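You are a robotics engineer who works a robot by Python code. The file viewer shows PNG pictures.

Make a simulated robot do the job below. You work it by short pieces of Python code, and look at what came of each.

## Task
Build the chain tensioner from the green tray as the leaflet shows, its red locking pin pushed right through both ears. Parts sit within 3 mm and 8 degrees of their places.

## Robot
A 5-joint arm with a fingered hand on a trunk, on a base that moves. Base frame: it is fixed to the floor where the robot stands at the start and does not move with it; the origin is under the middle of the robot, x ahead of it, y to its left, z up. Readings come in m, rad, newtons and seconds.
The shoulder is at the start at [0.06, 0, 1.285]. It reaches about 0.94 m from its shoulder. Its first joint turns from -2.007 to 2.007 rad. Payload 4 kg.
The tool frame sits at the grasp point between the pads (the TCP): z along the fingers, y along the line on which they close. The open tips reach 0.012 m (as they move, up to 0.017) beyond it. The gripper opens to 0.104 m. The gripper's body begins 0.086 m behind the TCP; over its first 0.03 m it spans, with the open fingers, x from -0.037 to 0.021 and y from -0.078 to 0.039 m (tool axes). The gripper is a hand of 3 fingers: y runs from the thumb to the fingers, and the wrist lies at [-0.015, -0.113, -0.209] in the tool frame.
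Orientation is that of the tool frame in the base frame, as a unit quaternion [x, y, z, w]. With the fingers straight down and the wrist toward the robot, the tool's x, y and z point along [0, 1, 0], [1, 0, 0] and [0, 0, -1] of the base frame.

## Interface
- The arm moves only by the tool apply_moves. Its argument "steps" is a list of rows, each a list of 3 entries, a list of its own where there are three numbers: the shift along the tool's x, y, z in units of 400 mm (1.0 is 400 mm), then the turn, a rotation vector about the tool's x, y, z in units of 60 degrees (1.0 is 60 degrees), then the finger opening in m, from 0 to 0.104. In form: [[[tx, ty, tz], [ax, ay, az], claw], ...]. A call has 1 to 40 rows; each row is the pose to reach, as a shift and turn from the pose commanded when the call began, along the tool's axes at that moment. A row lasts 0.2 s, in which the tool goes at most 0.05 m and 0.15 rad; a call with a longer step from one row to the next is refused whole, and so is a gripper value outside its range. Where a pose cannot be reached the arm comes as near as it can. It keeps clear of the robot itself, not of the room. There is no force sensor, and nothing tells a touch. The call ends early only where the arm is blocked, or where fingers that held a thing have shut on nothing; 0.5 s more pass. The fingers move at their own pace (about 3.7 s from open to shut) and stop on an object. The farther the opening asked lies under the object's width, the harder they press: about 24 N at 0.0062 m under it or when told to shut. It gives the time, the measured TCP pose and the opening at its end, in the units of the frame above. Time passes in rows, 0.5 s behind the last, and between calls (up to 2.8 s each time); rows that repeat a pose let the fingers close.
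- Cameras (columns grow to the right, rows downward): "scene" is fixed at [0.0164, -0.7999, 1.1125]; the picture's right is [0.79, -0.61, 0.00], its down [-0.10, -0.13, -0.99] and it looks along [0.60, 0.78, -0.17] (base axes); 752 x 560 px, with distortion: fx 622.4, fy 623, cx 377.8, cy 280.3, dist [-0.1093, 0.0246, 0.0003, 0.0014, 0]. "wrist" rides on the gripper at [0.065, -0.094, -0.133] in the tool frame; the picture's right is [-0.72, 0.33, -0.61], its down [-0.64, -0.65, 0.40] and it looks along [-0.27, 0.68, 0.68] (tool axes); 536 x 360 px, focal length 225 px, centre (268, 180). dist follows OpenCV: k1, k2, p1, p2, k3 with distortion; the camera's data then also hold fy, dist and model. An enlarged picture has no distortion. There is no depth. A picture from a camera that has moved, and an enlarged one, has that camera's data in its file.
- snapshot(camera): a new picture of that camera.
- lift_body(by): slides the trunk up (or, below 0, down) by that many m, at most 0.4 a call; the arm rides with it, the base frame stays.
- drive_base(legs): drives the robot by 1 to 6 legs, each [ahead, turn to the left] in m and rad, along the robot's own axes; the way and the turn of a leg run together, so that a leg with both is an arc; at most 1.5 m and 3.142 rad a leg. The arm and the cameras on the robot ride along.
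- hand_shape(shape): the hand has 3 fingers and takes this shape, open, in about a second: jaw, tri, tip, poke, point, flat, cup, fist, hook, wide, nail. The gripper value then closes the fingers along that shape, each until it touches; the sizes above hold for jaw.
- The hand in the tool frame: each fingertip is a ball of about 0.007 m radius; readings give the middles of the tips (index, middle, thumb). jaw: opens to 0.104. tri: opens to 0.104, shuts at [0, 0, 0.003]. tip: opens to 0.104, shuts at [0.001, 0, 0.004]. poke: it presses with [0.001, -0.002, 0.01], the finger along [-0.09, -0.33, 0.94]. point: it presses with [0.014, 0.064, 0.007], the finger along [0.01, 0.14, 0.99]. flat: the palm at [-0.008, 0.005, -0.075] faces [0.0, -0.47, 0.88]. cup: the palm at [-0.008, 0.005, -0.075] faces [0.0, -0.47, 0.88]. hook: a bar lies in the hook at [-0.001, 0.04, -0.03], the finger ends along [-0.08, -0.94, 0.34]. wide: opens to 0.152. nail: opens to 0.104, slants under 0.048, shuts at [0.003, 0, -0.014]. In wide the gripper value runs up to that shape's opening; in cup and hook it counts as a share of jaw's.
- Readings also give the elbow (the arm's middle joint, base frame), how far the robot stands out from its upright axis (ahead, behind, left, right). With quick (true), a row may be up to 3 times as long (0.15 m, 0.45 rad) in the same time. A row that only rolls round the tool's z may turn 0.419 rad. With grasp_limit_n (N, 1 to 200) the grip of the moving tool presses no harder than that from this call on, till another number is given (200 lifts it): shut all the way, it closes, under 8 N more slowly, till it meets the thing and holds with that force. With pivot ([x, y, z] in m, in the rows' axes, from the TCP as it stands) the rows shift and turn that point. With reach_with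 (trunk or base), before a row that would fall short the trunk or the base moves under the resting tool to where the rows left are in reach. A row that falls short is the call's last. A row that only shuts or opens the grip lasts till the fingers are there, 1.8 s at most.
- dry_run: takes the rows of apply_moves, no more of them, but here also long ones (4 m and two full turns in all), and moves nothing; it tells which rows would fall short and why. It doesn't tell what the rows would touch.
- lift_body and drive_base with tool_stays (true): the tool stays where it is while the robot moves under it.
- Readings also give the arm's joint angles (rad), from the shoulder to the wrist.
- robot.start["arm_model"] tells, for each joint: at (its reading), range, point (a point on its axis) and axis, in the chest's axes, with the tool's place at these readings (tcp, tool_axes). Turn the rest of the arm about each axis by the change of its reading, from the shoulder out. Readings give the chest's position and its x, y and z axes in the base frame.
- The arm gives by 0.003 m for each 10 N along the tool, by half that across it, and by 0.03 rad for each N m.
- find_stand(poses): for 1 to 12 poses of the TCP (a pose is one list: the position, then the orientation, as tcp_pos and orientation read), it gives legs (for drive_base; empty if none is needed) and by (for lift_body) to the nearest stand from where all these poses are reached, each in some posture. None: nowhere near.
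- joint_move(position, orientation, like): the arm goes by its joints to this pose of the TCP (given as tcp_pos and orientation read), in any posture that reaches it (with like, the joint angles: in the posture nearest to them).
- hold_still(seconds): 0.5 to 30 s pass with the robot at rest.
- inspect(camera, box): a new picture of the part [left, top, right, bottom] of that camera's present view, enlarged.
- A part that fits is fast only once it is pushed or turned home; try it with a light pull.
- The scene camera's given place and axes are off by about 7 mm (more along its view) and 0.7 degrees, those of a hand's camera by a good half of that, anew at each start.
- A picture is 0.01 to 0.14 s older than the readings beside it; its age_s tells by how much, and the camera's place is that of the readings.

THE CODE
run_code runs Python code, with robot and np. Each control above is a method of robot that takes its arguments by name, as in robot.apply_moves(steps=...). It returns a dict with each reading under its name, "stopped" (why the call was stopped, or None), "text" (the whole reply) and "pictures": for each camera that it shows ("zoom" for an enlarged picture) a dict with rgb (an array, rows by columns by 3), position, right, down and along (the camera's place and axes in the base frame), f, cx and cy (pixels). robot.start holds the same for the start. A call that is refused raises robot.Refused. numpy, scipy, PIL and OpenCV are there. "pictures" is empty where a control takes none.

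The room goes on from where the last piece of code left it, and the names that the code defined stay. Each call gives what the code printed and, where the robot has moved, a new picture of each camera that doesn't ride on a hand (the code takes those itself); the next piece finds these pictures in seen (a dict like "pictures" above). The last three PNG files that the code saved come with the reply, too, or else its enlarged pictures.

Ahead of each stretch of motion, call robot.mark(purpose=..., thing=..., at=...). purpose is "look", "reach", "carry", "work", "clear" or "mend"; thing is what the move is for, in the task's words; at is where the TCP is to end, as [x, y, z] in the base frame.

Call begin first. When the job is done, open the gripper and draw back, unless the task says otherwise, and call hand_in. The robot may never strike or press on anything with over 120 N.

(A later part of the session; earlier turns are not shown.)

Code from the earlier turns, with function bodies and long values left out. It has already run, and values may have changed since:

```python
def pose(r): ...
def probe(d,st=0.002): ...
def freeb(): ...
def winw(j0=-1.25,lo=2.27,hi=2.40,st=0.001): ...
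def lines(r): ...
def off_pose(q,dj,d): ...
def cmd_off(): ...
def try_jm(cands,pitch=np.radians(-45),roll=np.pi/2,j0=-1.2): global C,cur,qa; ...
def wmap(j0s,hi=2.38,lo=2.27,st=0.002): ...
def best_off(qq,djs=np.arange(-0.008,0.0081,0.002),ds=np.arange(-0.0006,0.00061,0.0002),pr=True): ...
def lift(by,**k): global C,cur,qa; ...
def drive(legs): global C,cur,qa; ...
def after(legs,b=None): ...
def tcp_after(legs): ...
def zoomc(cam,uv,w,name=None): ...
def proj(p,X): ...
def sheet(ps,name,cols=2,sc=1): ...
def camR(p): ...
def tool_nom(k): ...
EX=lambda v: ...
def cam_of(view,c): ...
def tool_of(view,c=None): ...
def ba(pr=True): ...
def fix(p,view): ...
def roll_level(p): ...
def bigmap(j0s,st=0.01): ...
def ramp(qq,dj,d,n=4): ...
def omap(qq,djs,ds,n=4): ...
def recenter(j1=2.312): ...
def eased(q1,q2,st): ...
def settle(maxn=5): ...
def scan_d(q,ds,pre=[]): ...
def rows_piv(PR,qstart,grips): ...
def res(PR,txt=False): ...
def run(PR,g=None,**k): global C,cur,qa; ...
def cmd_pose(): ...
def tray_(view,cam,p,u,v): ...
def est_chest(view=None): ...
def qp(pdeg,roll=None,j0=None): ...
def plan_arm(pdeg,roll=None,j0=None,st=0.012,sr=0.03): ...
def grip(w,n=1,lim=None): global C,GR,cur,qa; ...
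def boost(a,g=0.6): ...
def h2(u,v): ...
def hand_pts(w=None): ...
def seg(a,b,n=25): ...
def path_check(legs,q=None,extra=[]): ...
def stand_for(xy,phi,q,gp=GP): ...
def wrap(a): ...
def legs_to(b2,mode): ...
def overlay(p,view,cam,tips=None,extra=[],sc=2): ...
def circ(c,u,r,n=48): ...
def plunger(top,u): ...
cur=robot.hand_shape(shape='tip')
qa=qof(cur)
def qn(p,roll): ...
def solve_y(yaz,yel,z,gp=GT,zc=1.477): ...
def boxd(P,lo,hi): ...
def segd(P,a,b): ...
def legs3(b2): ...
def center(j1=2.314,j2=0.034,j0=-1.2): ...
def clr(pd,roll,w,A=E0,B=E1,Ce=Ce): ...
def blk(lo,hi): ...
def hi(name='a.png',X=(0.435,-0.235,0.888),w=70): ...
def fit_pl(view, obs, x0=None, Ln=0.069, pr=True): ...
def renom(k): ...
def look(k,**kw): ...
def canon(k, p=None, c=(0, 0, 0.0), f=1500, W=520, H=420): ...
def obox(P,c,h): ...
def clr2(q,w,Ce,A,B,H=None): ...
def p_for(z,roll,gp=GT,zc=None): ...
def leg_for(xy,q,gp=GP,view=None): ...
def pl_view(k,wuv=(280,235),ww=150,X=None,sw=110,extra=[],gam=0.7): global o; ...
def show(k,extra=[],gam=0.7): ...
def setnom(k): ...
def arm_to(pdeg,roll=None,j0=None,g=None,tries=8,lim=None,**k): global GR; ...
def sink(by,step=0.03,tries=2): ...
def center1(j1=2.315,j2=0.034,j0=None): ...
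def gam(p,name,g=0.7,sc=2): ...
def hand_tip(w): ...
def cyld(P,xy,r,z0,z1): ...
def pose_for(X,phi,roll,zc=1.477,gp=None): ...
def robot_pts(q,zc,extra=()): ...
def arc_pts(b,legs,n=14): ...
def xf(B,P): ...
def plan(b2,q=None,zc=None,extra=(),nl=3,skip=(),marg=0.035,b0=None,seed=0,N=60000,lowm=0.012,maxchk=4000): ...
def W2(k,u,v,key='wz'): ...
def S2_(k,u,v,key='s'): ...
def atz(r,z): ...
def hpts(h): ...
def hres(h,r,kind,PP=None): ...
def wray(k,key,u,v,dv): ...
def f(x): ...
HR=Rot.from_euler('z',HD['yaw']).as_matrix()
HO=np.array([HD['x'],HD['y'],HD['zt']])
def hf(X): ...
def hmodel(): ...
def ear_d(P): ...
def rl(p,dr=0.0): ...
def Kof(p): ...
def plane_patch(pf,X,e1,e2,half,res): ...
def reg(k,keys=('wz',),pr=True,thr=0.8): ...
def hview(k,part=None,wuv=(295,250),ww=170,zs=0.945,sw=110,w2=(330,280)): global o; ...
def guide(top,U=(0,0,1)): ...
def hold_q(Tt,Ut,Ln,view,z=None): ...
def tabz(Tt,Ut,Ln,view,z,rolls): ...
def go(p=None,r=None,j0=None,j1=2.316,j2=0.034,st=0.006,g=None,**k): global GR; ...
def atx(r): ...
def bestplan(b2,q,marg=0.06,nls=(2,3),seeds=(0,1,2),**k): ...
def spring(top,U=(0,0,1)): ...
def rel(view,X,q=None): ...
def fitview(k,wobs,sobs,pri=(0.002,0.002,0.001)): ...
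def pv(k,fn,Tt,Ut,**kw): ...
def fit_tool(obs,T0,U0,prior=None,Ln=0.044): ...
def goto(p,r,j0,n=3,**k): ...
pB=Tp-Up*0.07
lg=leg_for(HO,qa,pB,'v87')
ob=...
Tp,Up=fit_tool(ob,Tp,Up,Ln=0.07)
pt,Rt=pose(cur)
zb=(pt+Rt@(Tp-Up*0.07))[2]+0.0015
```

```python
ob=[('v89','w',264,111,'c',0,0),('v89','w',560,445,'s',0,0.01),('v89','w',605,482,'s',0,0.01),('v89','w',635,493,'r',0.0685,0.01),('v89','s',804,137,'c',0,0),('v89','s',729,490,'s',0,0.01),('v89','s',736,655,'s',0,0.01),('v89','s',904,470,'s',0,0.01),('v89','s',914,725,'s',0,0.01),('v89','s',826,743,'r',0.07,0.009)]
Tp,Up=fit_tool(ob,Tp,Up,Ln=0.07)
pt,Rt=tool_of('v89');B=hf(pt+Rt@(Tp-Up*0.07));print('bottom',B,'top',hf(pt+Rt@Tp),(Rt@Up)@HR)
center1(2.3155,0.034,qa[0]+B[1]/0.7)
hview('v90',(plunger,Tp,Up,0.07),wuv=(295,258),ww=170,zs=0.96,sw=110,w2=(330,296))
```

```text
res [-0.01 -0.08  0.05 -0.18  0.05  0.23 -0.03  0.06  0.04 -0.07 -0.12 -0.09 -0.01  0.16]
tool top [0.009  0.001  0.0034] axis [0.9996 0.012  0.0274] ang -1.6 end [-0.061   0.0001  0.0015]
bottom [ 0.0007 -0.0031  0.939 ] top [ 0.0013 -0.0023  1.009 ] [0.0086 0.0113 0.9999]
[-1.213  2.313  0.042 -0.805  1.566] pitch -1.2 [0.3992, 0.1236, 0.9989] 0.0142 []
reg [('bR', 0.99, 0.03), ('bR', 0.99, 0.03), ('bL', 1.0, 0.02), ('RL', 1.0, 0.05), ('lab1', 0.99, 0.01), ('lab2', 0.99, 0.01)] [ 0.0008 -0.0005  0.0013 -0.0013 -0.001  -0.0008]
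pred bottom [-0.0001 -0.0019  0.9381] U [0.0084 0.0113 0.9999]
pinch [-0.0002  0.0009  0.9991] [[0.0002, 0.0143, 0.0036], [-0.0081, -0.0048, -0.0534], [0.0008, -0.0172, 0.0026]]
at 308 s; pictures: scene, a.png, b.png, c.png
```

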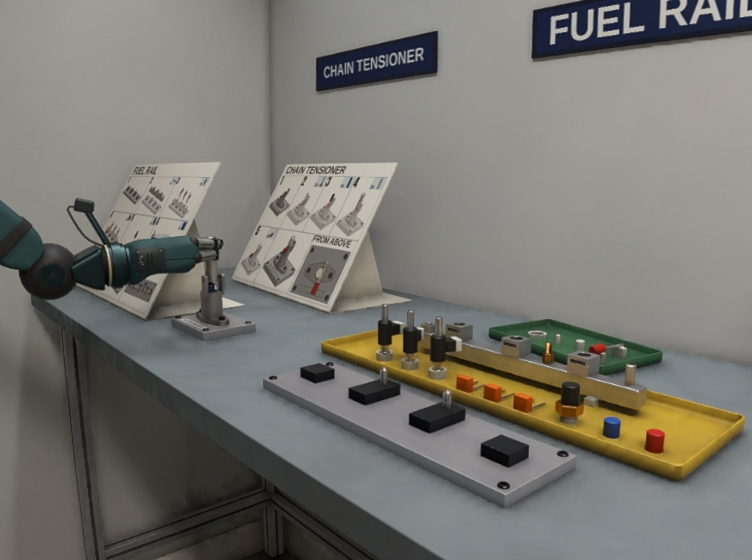

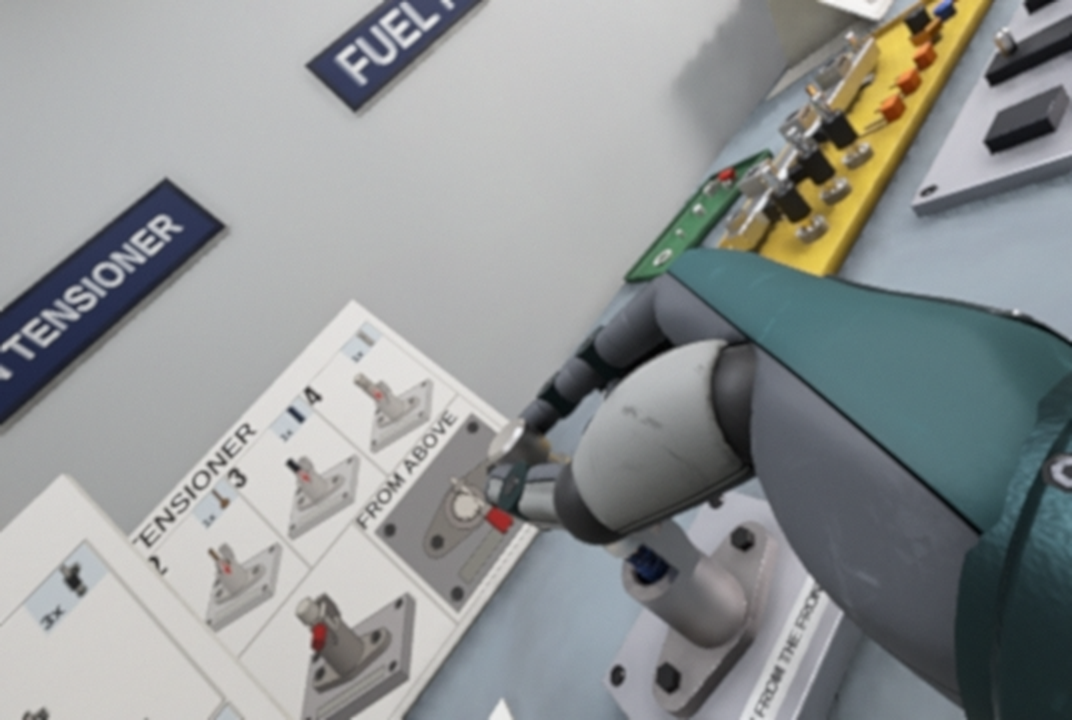

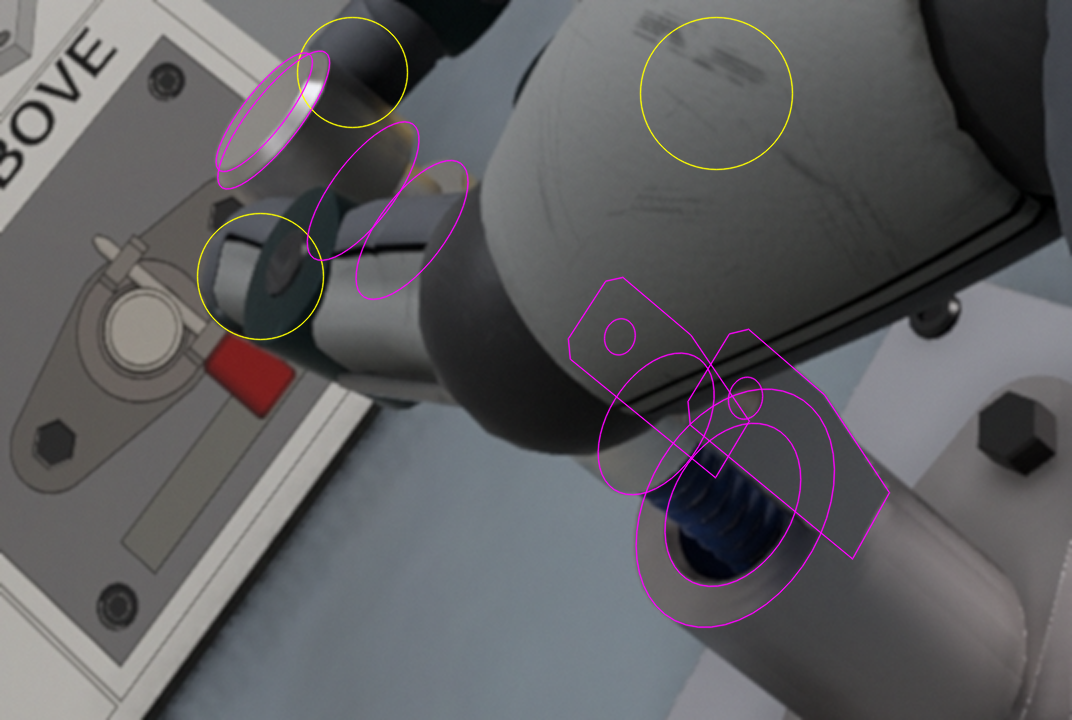

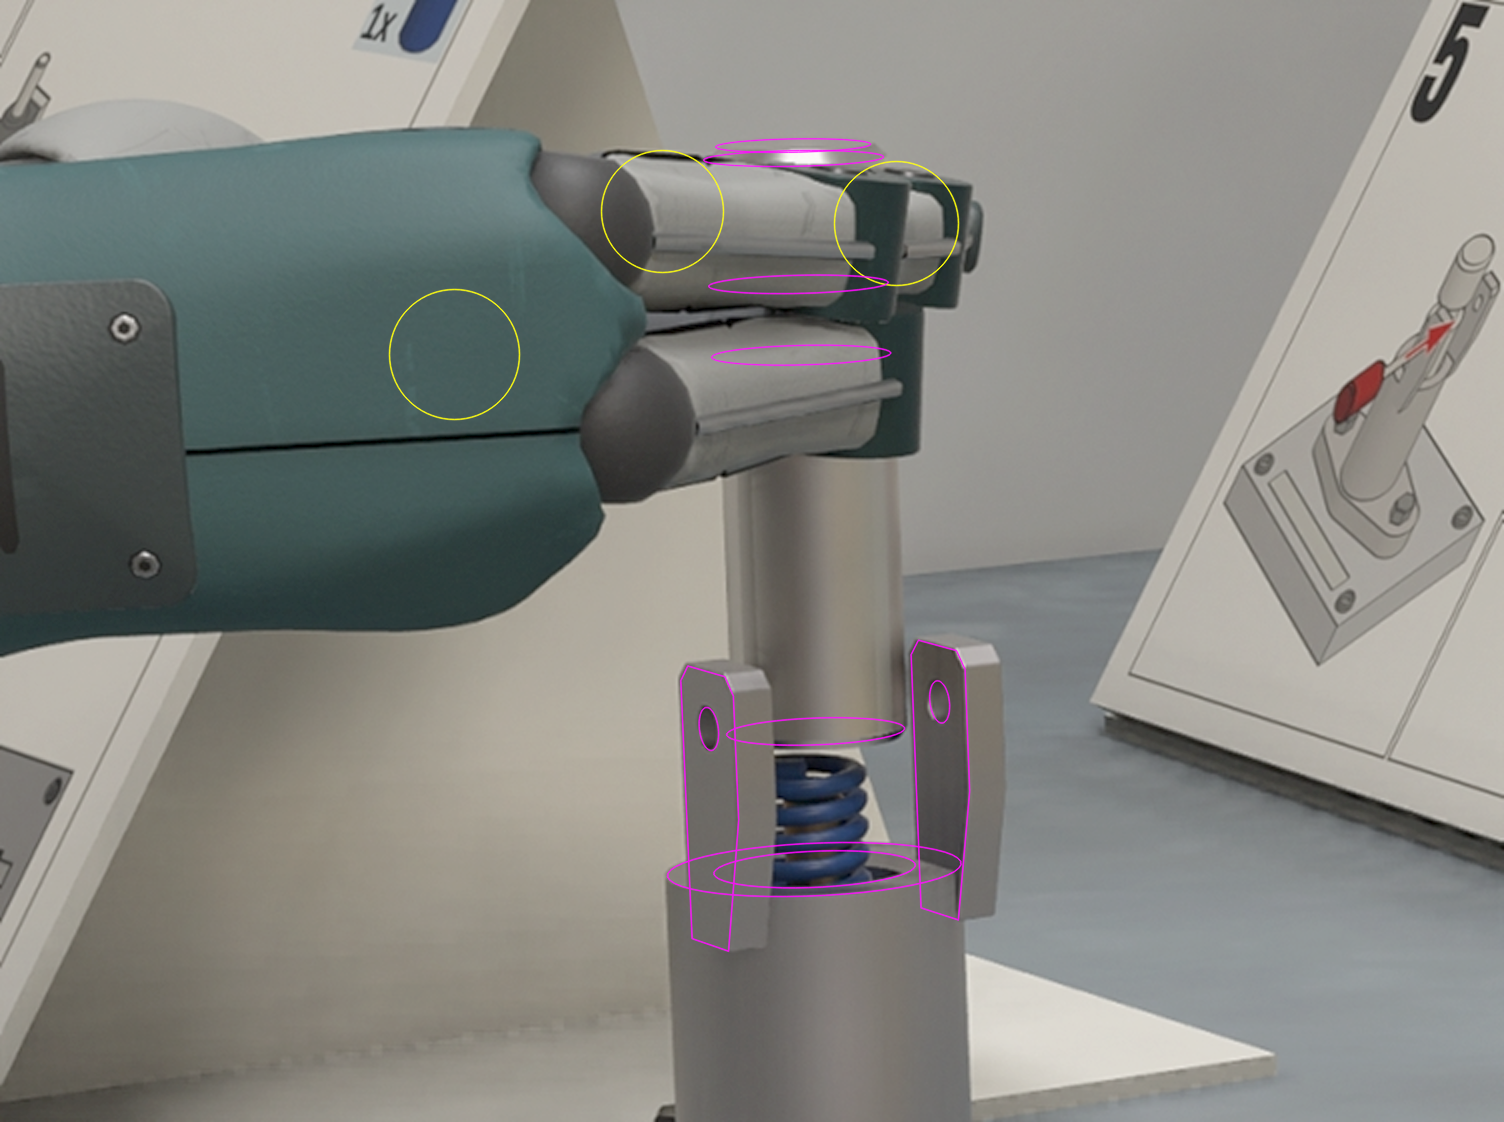

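```python
go(j0=qa[0]-0.0028,j1=2.3155,j2=0.035)
hview('v91',(plunger,Tp,Up,0.07),wuv=(310,272),ww=110,zs=0.96,sw=110,w2=(330,296))
```

```text
[-1.215  2.318  0.03  -0.796  1.566] pitch -1.1 [0.3996, 0.1254, 0.9979] 0.0142 []
reg [('bR', 0.99, 0.05), ('bL', 1.0, 0.03), ('RL', 1.0, 0.05), ('lab1', 0.99, 0.02), ('lab2', 0.99, 0.01)] [ 0.0009 -0.      0.0013 -0.001  -0.0012 -0.0006]
pred bottom [ 0.0003 -0.0001  0.9386] U [0.0096 0.011  0.9999]
pinch [0.0003 0.0026 0.9996] [[0.0002, 0.0143, 0.0036], [-0.0081, -0.0048, -0.0534], [0.0008, -0.0172, 0.0026]]
at 308 s; pictures: scene, a.png, b.png, c.png
```

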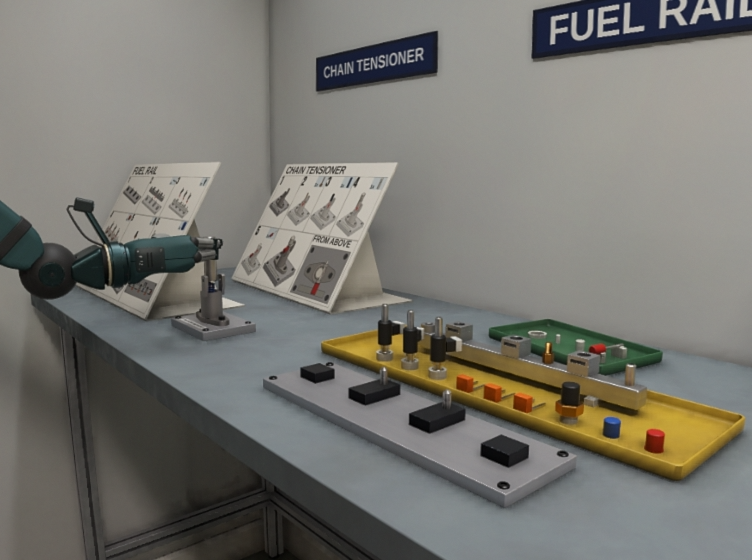

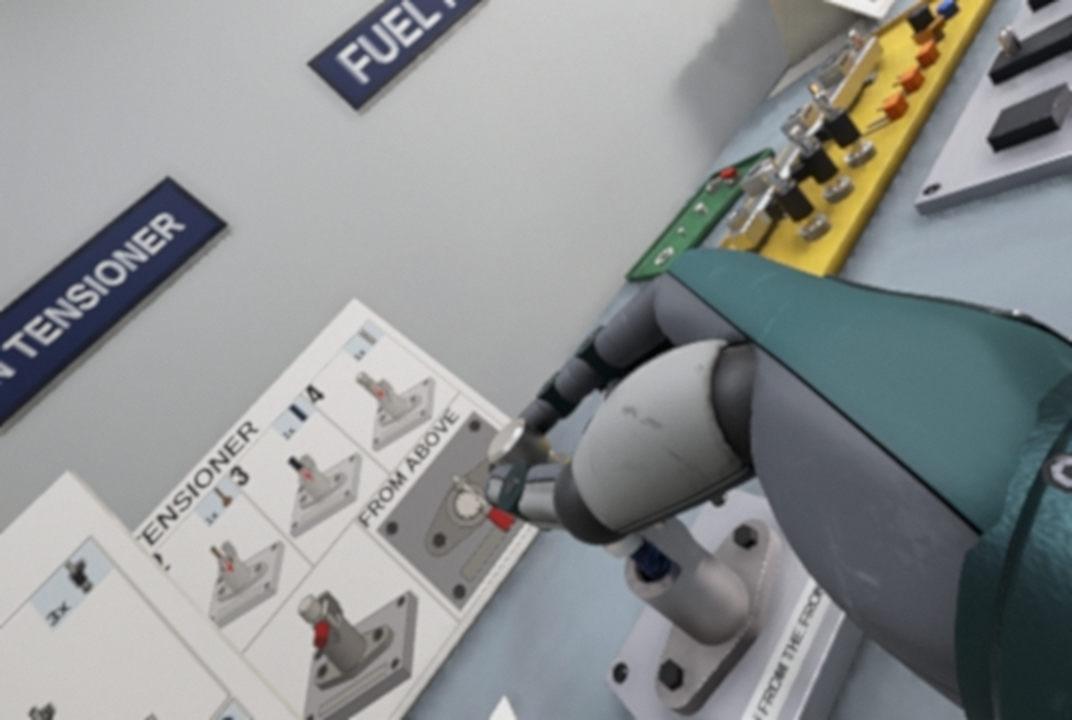

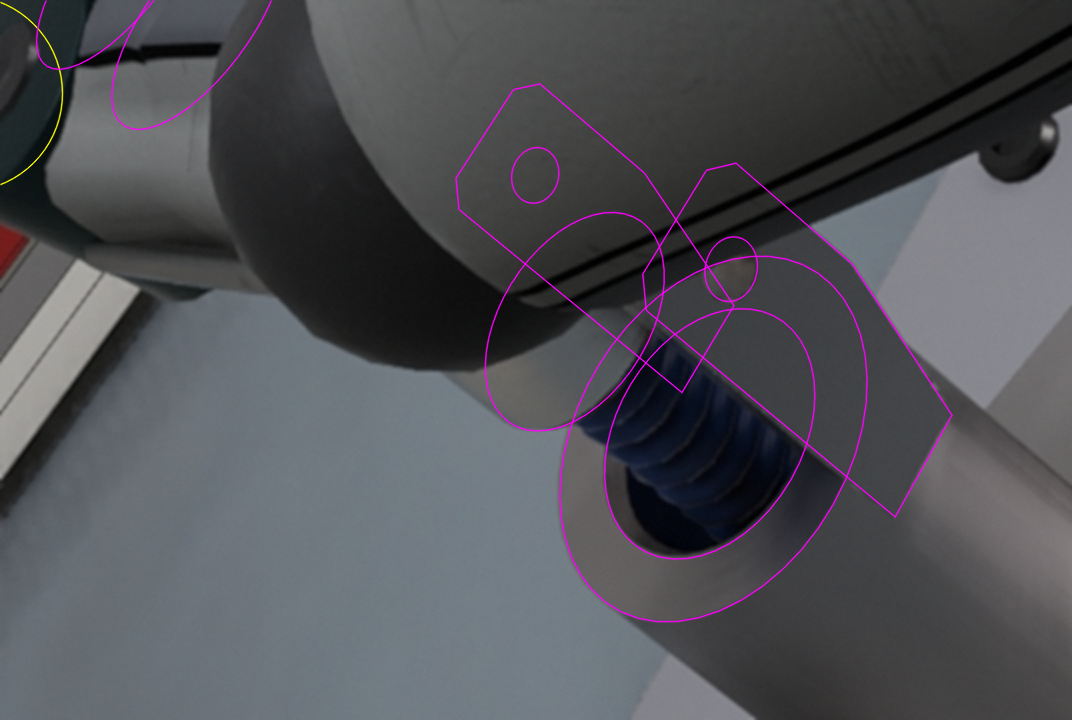

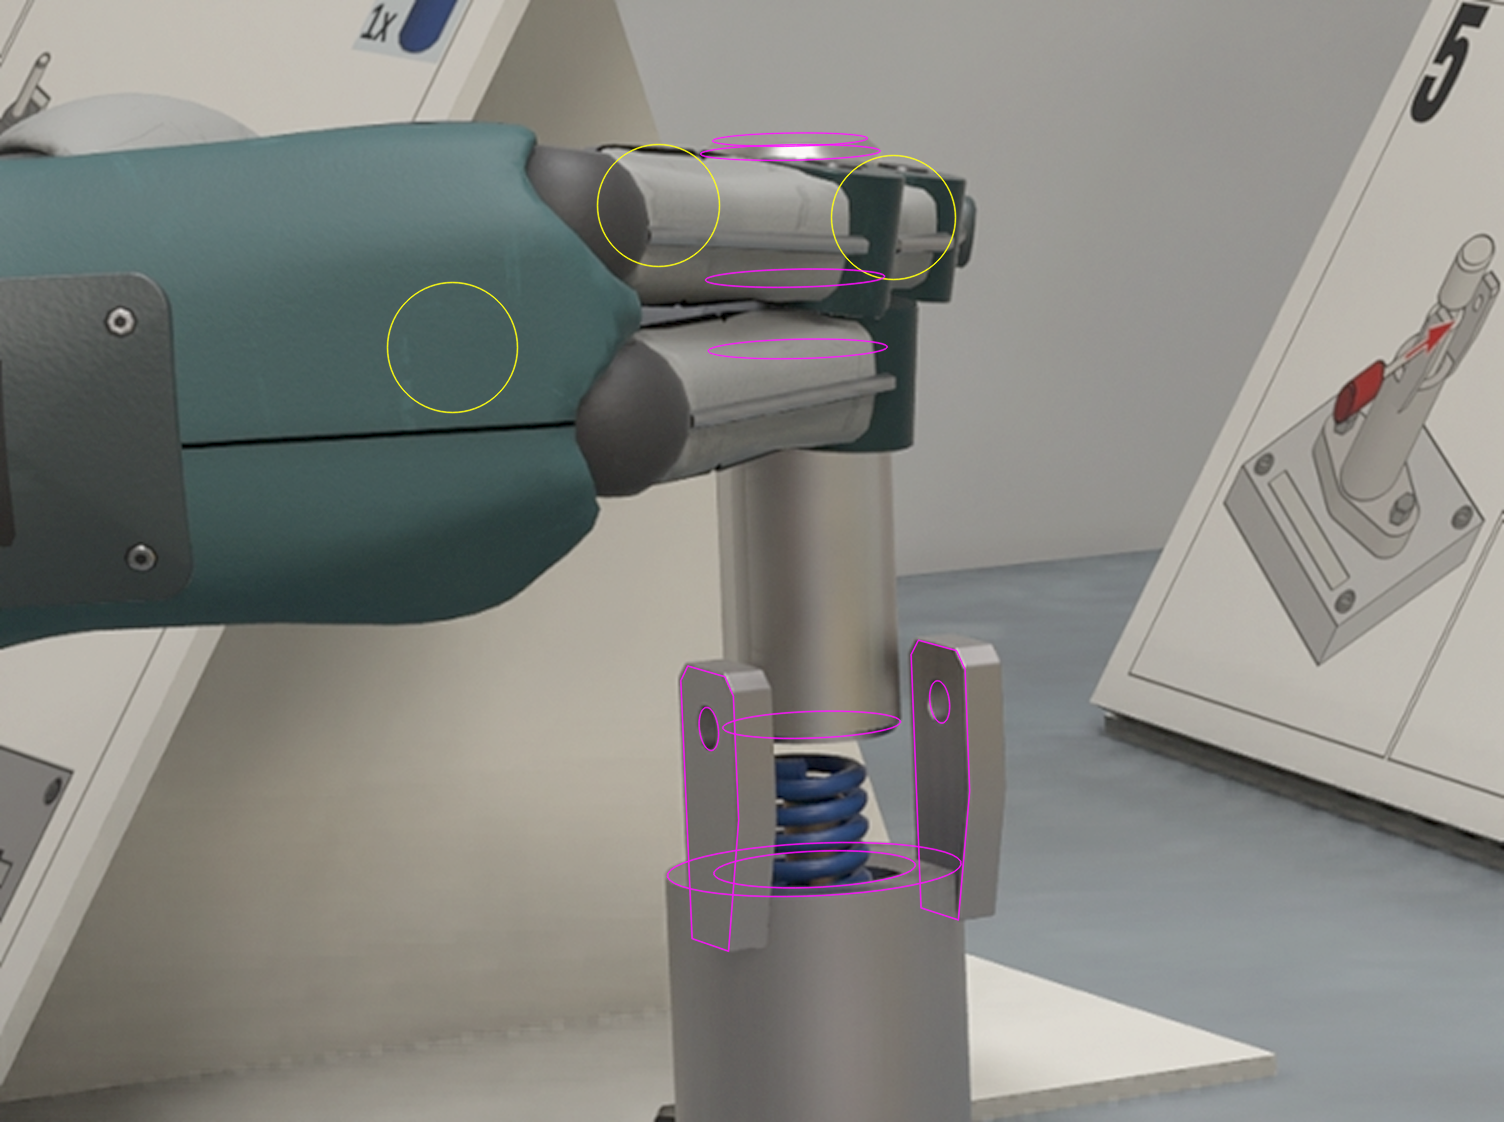

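```python
lift(-0.007)
hview('v92',(plunger,Tp,Up,0.07),wuv=(295,258),ww=170,zs=0.96,sw=110,w2=(330,296))
```

```text
lift -0.007 [-1.215  2.316  0.031 -0.796  1.566] [0.3998, 0.1254, 0.9979] [-0.3557, 0.1985, 1.4589] [-0.972, 0.018] ["stopped: the arm was blocked (arm near the robot's body); the commanded pose is now the measured one"]
reg [('bR', 0.99, 0.01), ('bR', 0.99, 0.07), ('bL', 1.0, 0.01), ('RL', 1.0, 0.01), ('lab1', 0.99, 0.02), ('lab2', 0.99, 0.02)] [ 0.0004  0.      0.0009 -0.0012 -0.0012 -0.0009]
pred bottom [ 0.0003 -0.0002  0.9388] U [0.0089 0.0113 0.9999]
pinch [0.0002 0.0026 0.9998] [[0.0002, 0.0143, 0.0036], [-0.0081, -0.0048, -0.0534], [0.0008, -0.0172, 0.0026]]
at 309 s; pictures: scene, a.png, b.png, c.png
```

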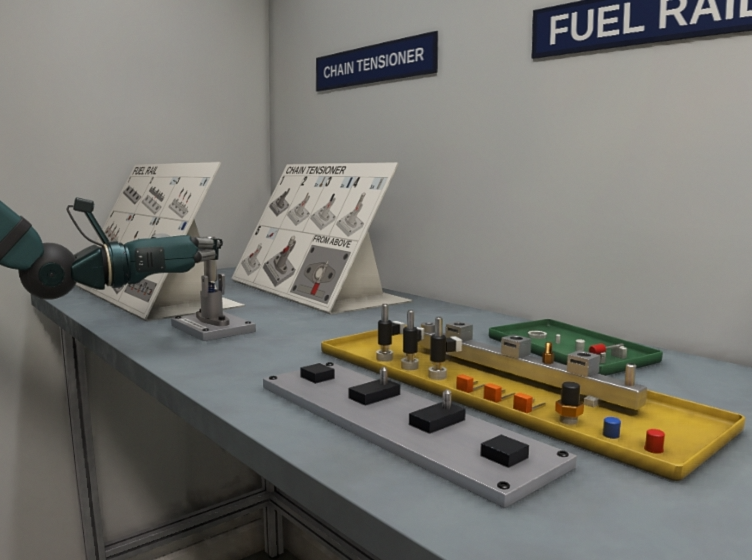

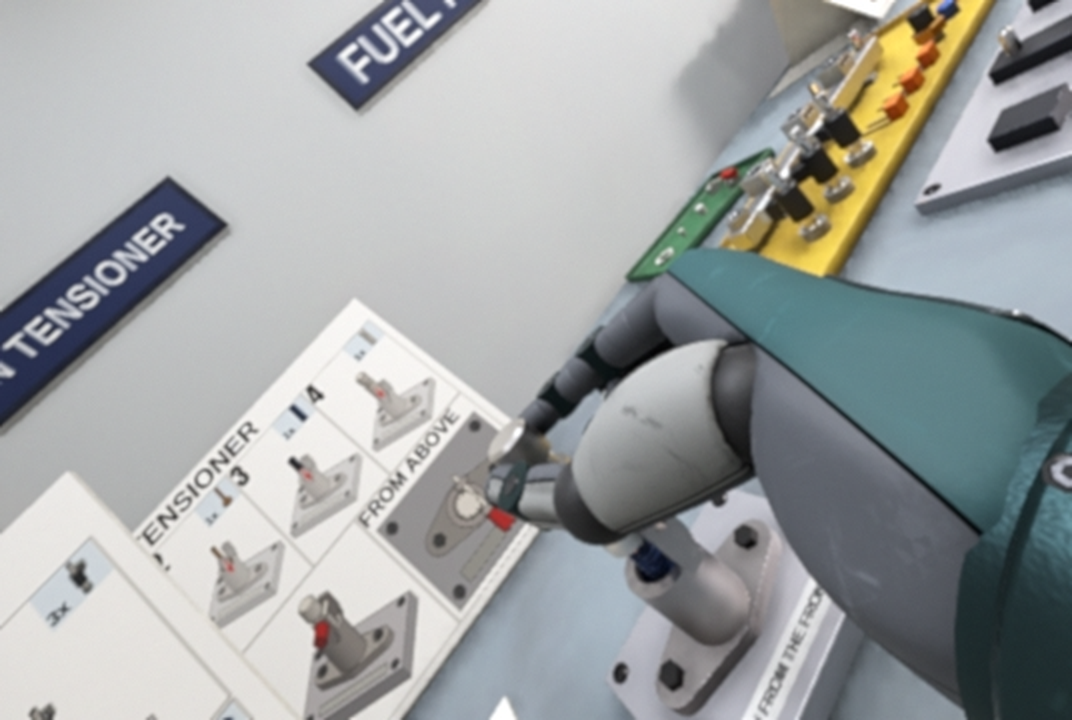

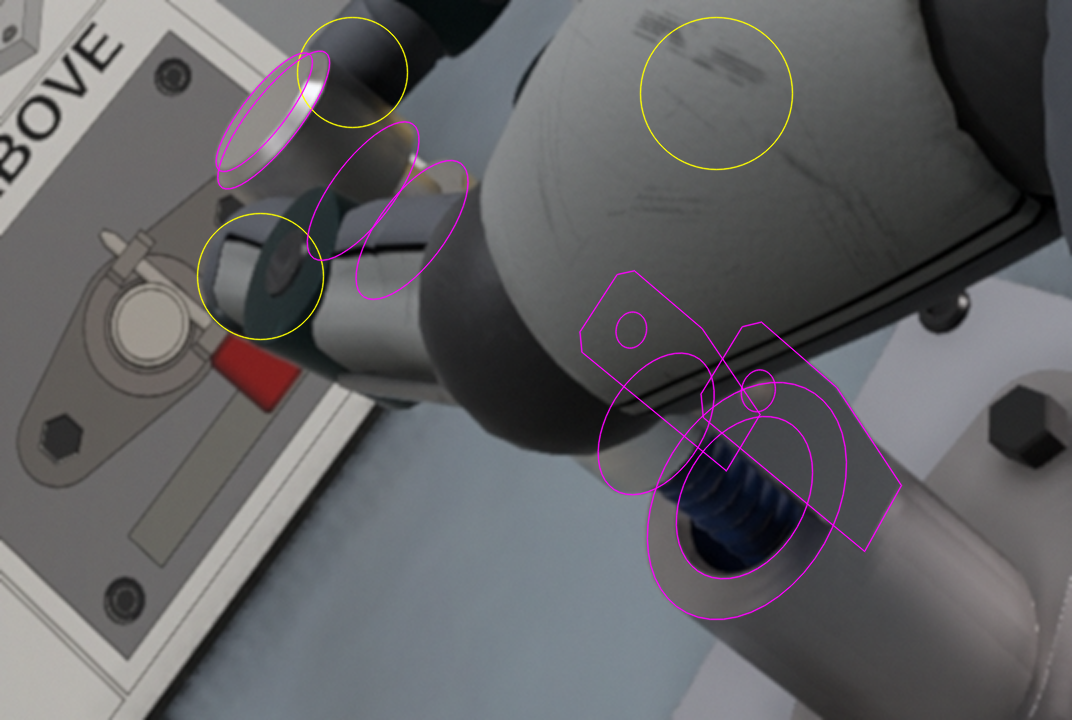

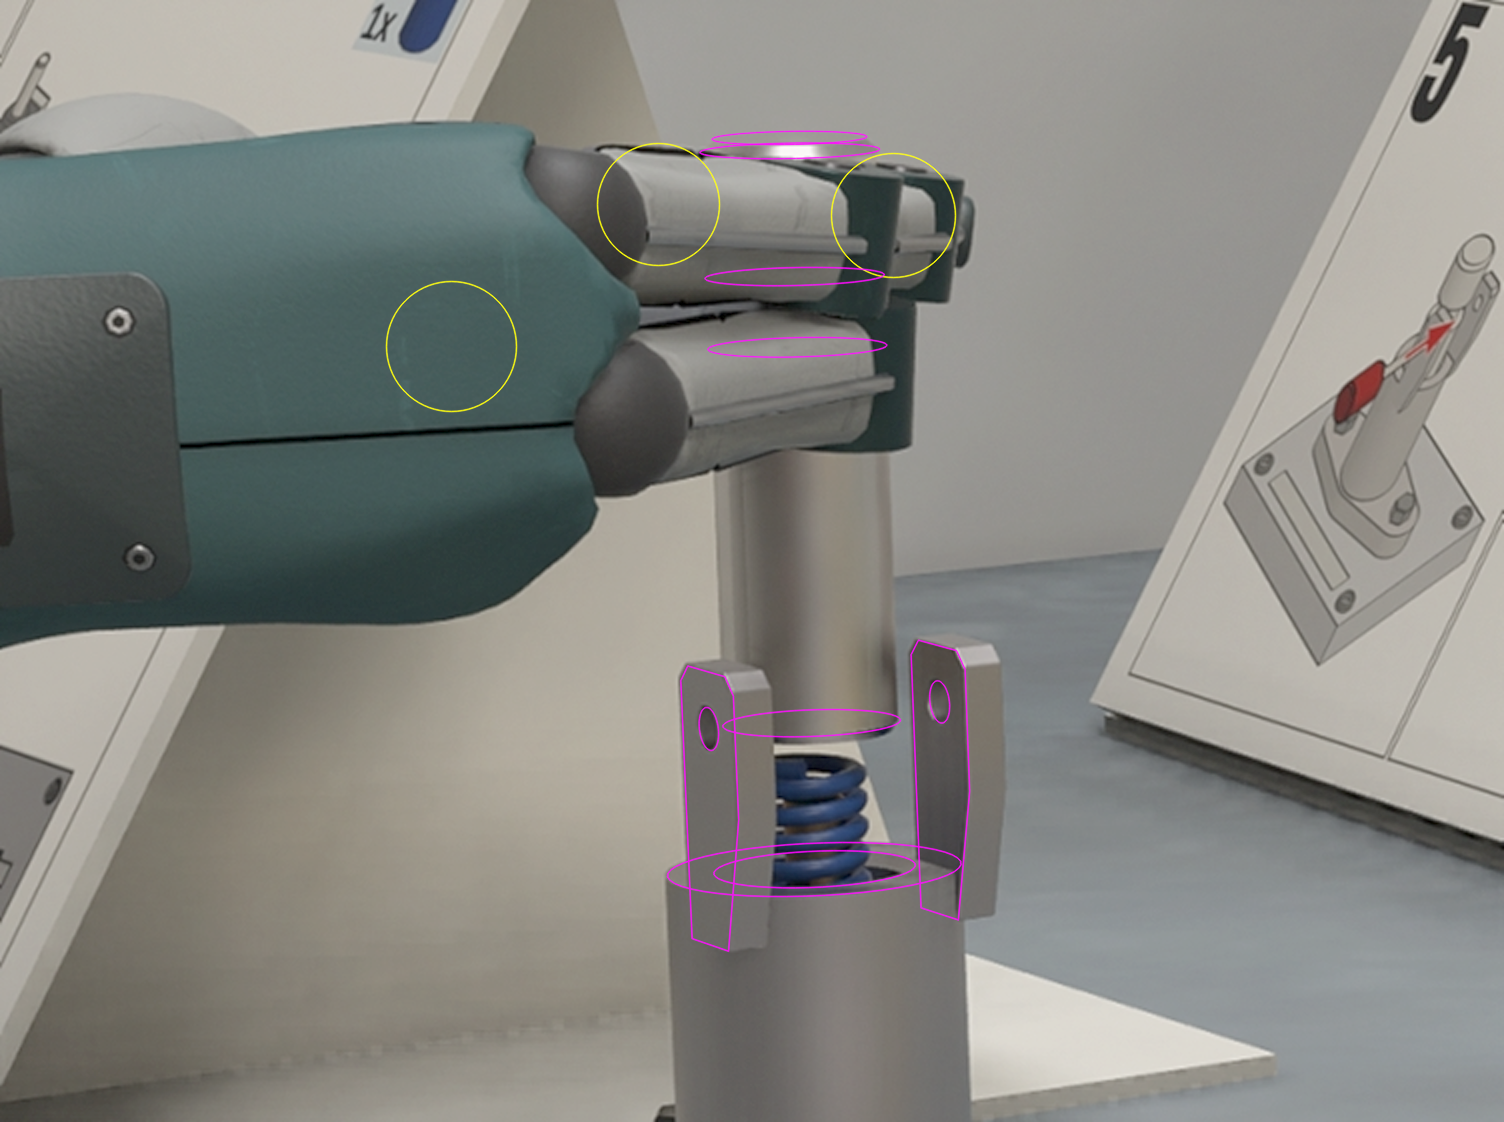

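```python
lift(-0.007)
hview('v93',(plunger,Tp,Up,0.07),wuv=(295,258),ww=170,zs=0.96,sw=110,w2=(330,296))
```

```text
lift -0.007 [-1.215  2.316  0.031 -0.796  1.566] [0.3999, 0.1254, 0.9979] [-0.3557, 0.1985, 1.4589] [-0.972, 0.018] ["stopped: the arm was blocked (arm near the robot's body); the commanded pose is now the measured one"]
reg [('bR', 0.98, 0.08), ('bR', 0.99, 0.02), ('bL', 1.0, 0.02), ('RL', 1.0, 0.06), ('lab1', 0.99, 0.02), ('lab2', 0.99, 0.02)] [ 0.0005 -0.      0.0009 -0.0012 -0.0009 -0.0011]
pred bottom [ 0.0004 -0.0002  0.9388] U [0.0093 0.0112 0.9999]
pinch [0.0003 0.0025 0.9998] [[0.0002, 0.0143, 0.0036], [-0.0081, -0.0048, -0.0534], [0.0008, -0.0172, 0.0026]]
at 309 s; pictures: scene, a.png, b.png, c.png
```

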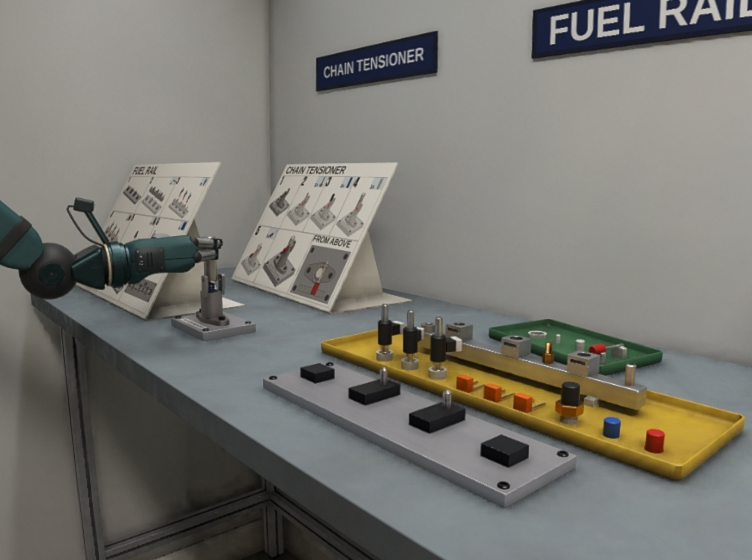

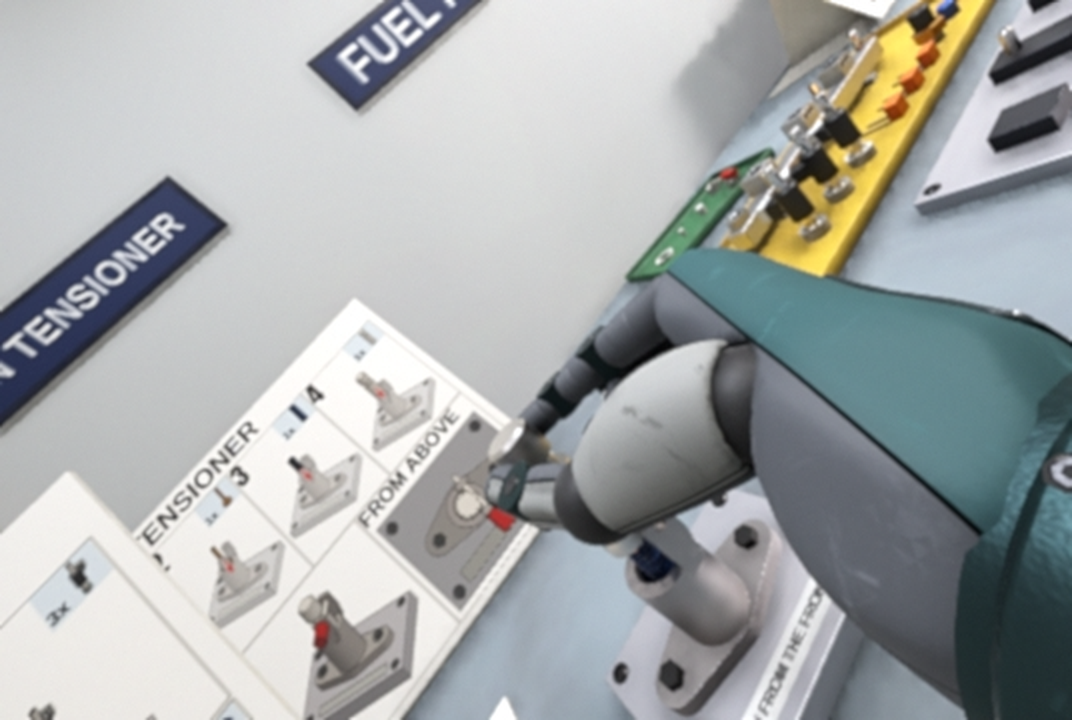

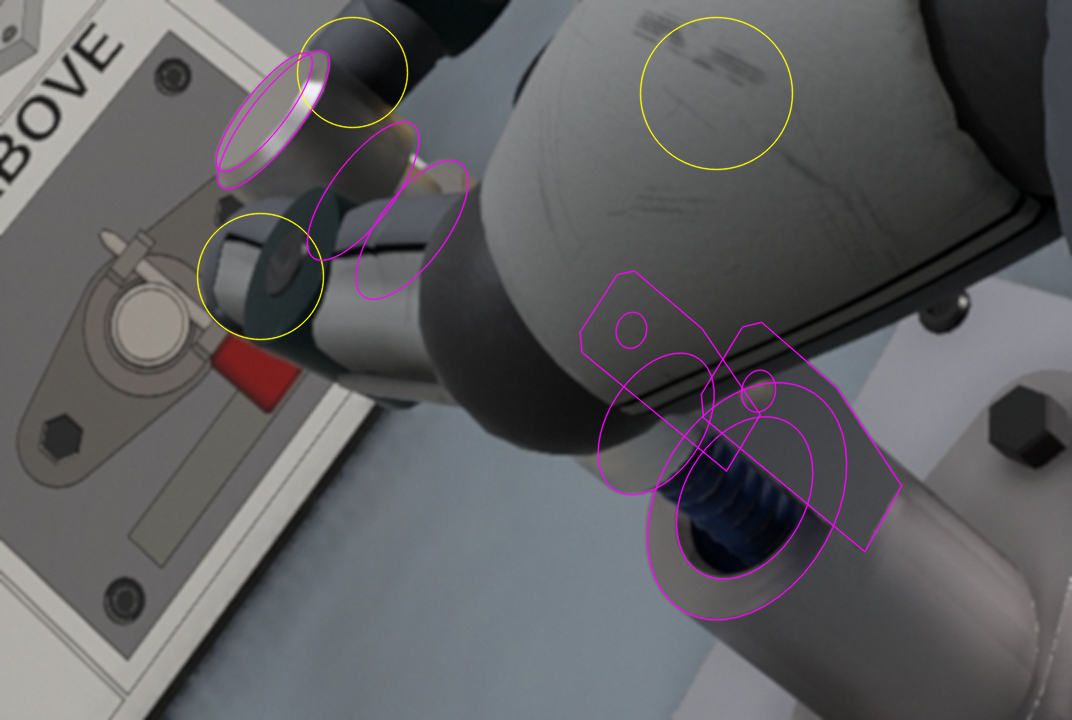

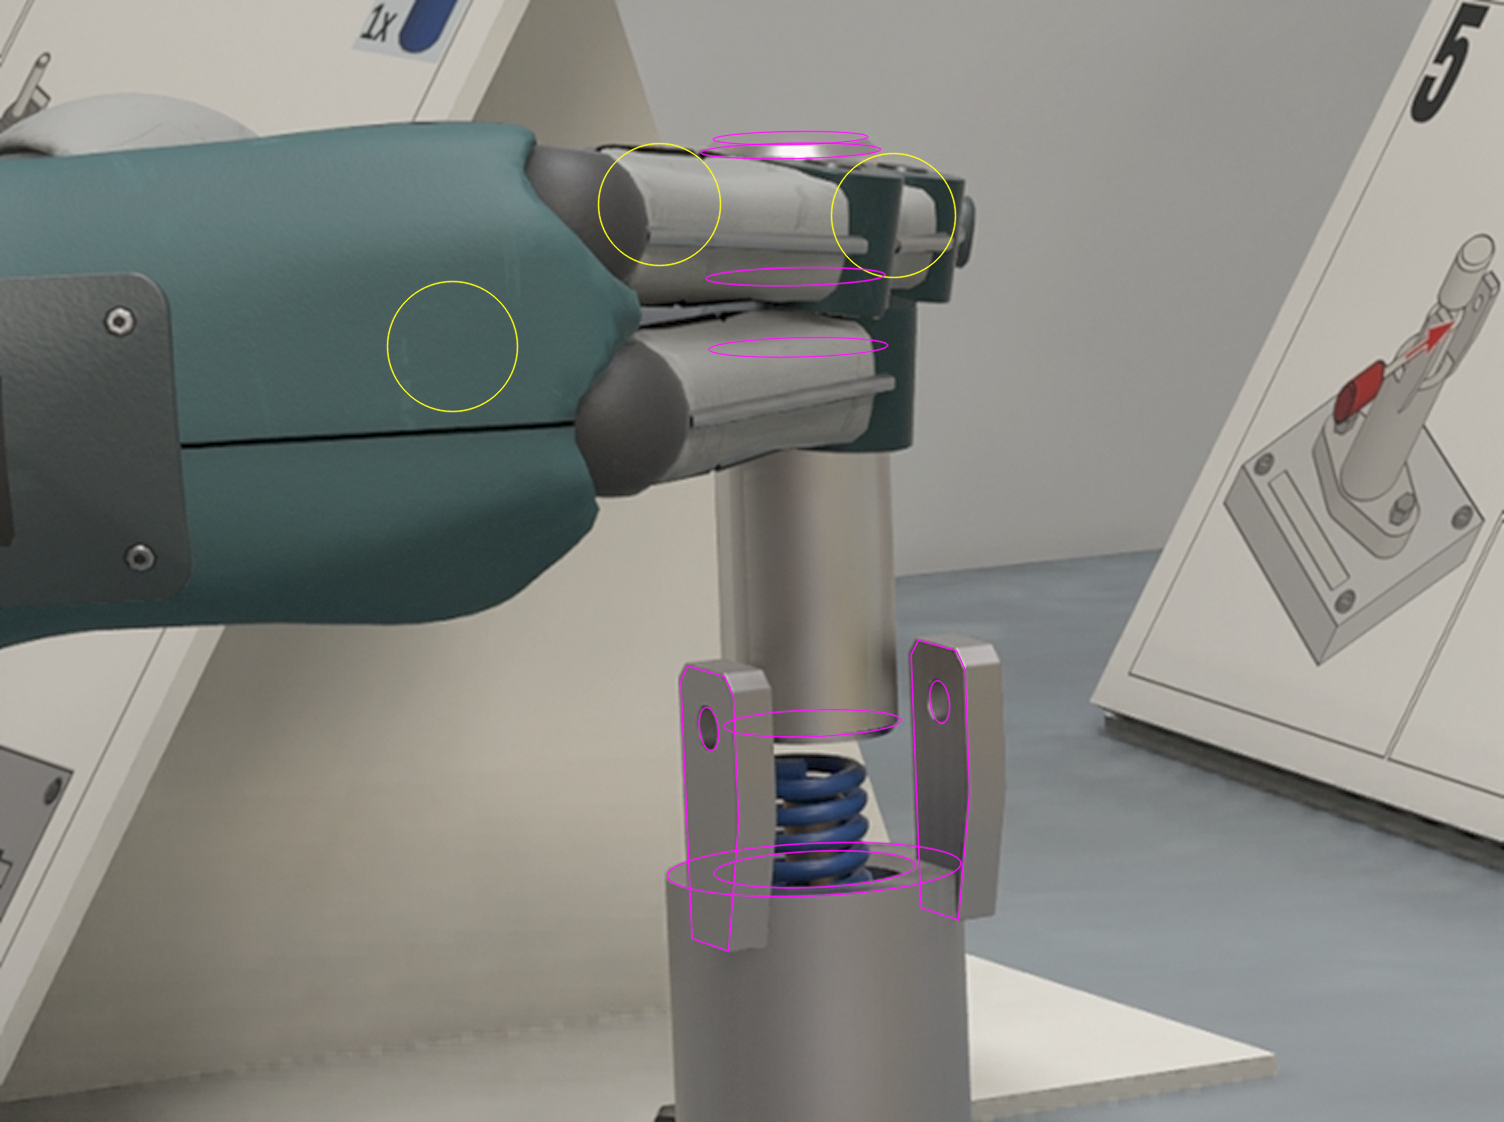

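```python
go(0.05,j1=2.3145,j2=0.035,st=0.004)
hview('v94',(plunger,Tp,Up,0.07),wuv=(295,258),ww=170,zs=0.96,sw=110,w2=(330,296))
```

```text
[-1.215  2.32   0.028 -0.777  1.567] pitch 0.0 [0.3981, 0.126, 0.9928] 0.0142 []
reg [('bR', 0.99, 0.01), ('bR', 0.99, 0.01), ('bL', 0.99, 0.06), ('RL', 1.0, 0.04), ('lab1', 0.99, 0.01), ('lab2', 0.99, 0.03)] [ 0.0005 -0.0009  0.0008 -0.0008 -0.0012 -0.0012]
pred bottom [-0.0017  0.0002  0.933 ] U [0.0286 0.0068 0.9996]
pinch [-0.0006  0.0027  0.994 ] [[0.0002, 0.0143, 0.0036], [-0.0081, -0.0048, -0.0534], [0.0008, -0.0172, 0.0026]]
at 311 s; pictures: scene, a.png, b.png, c.png
```

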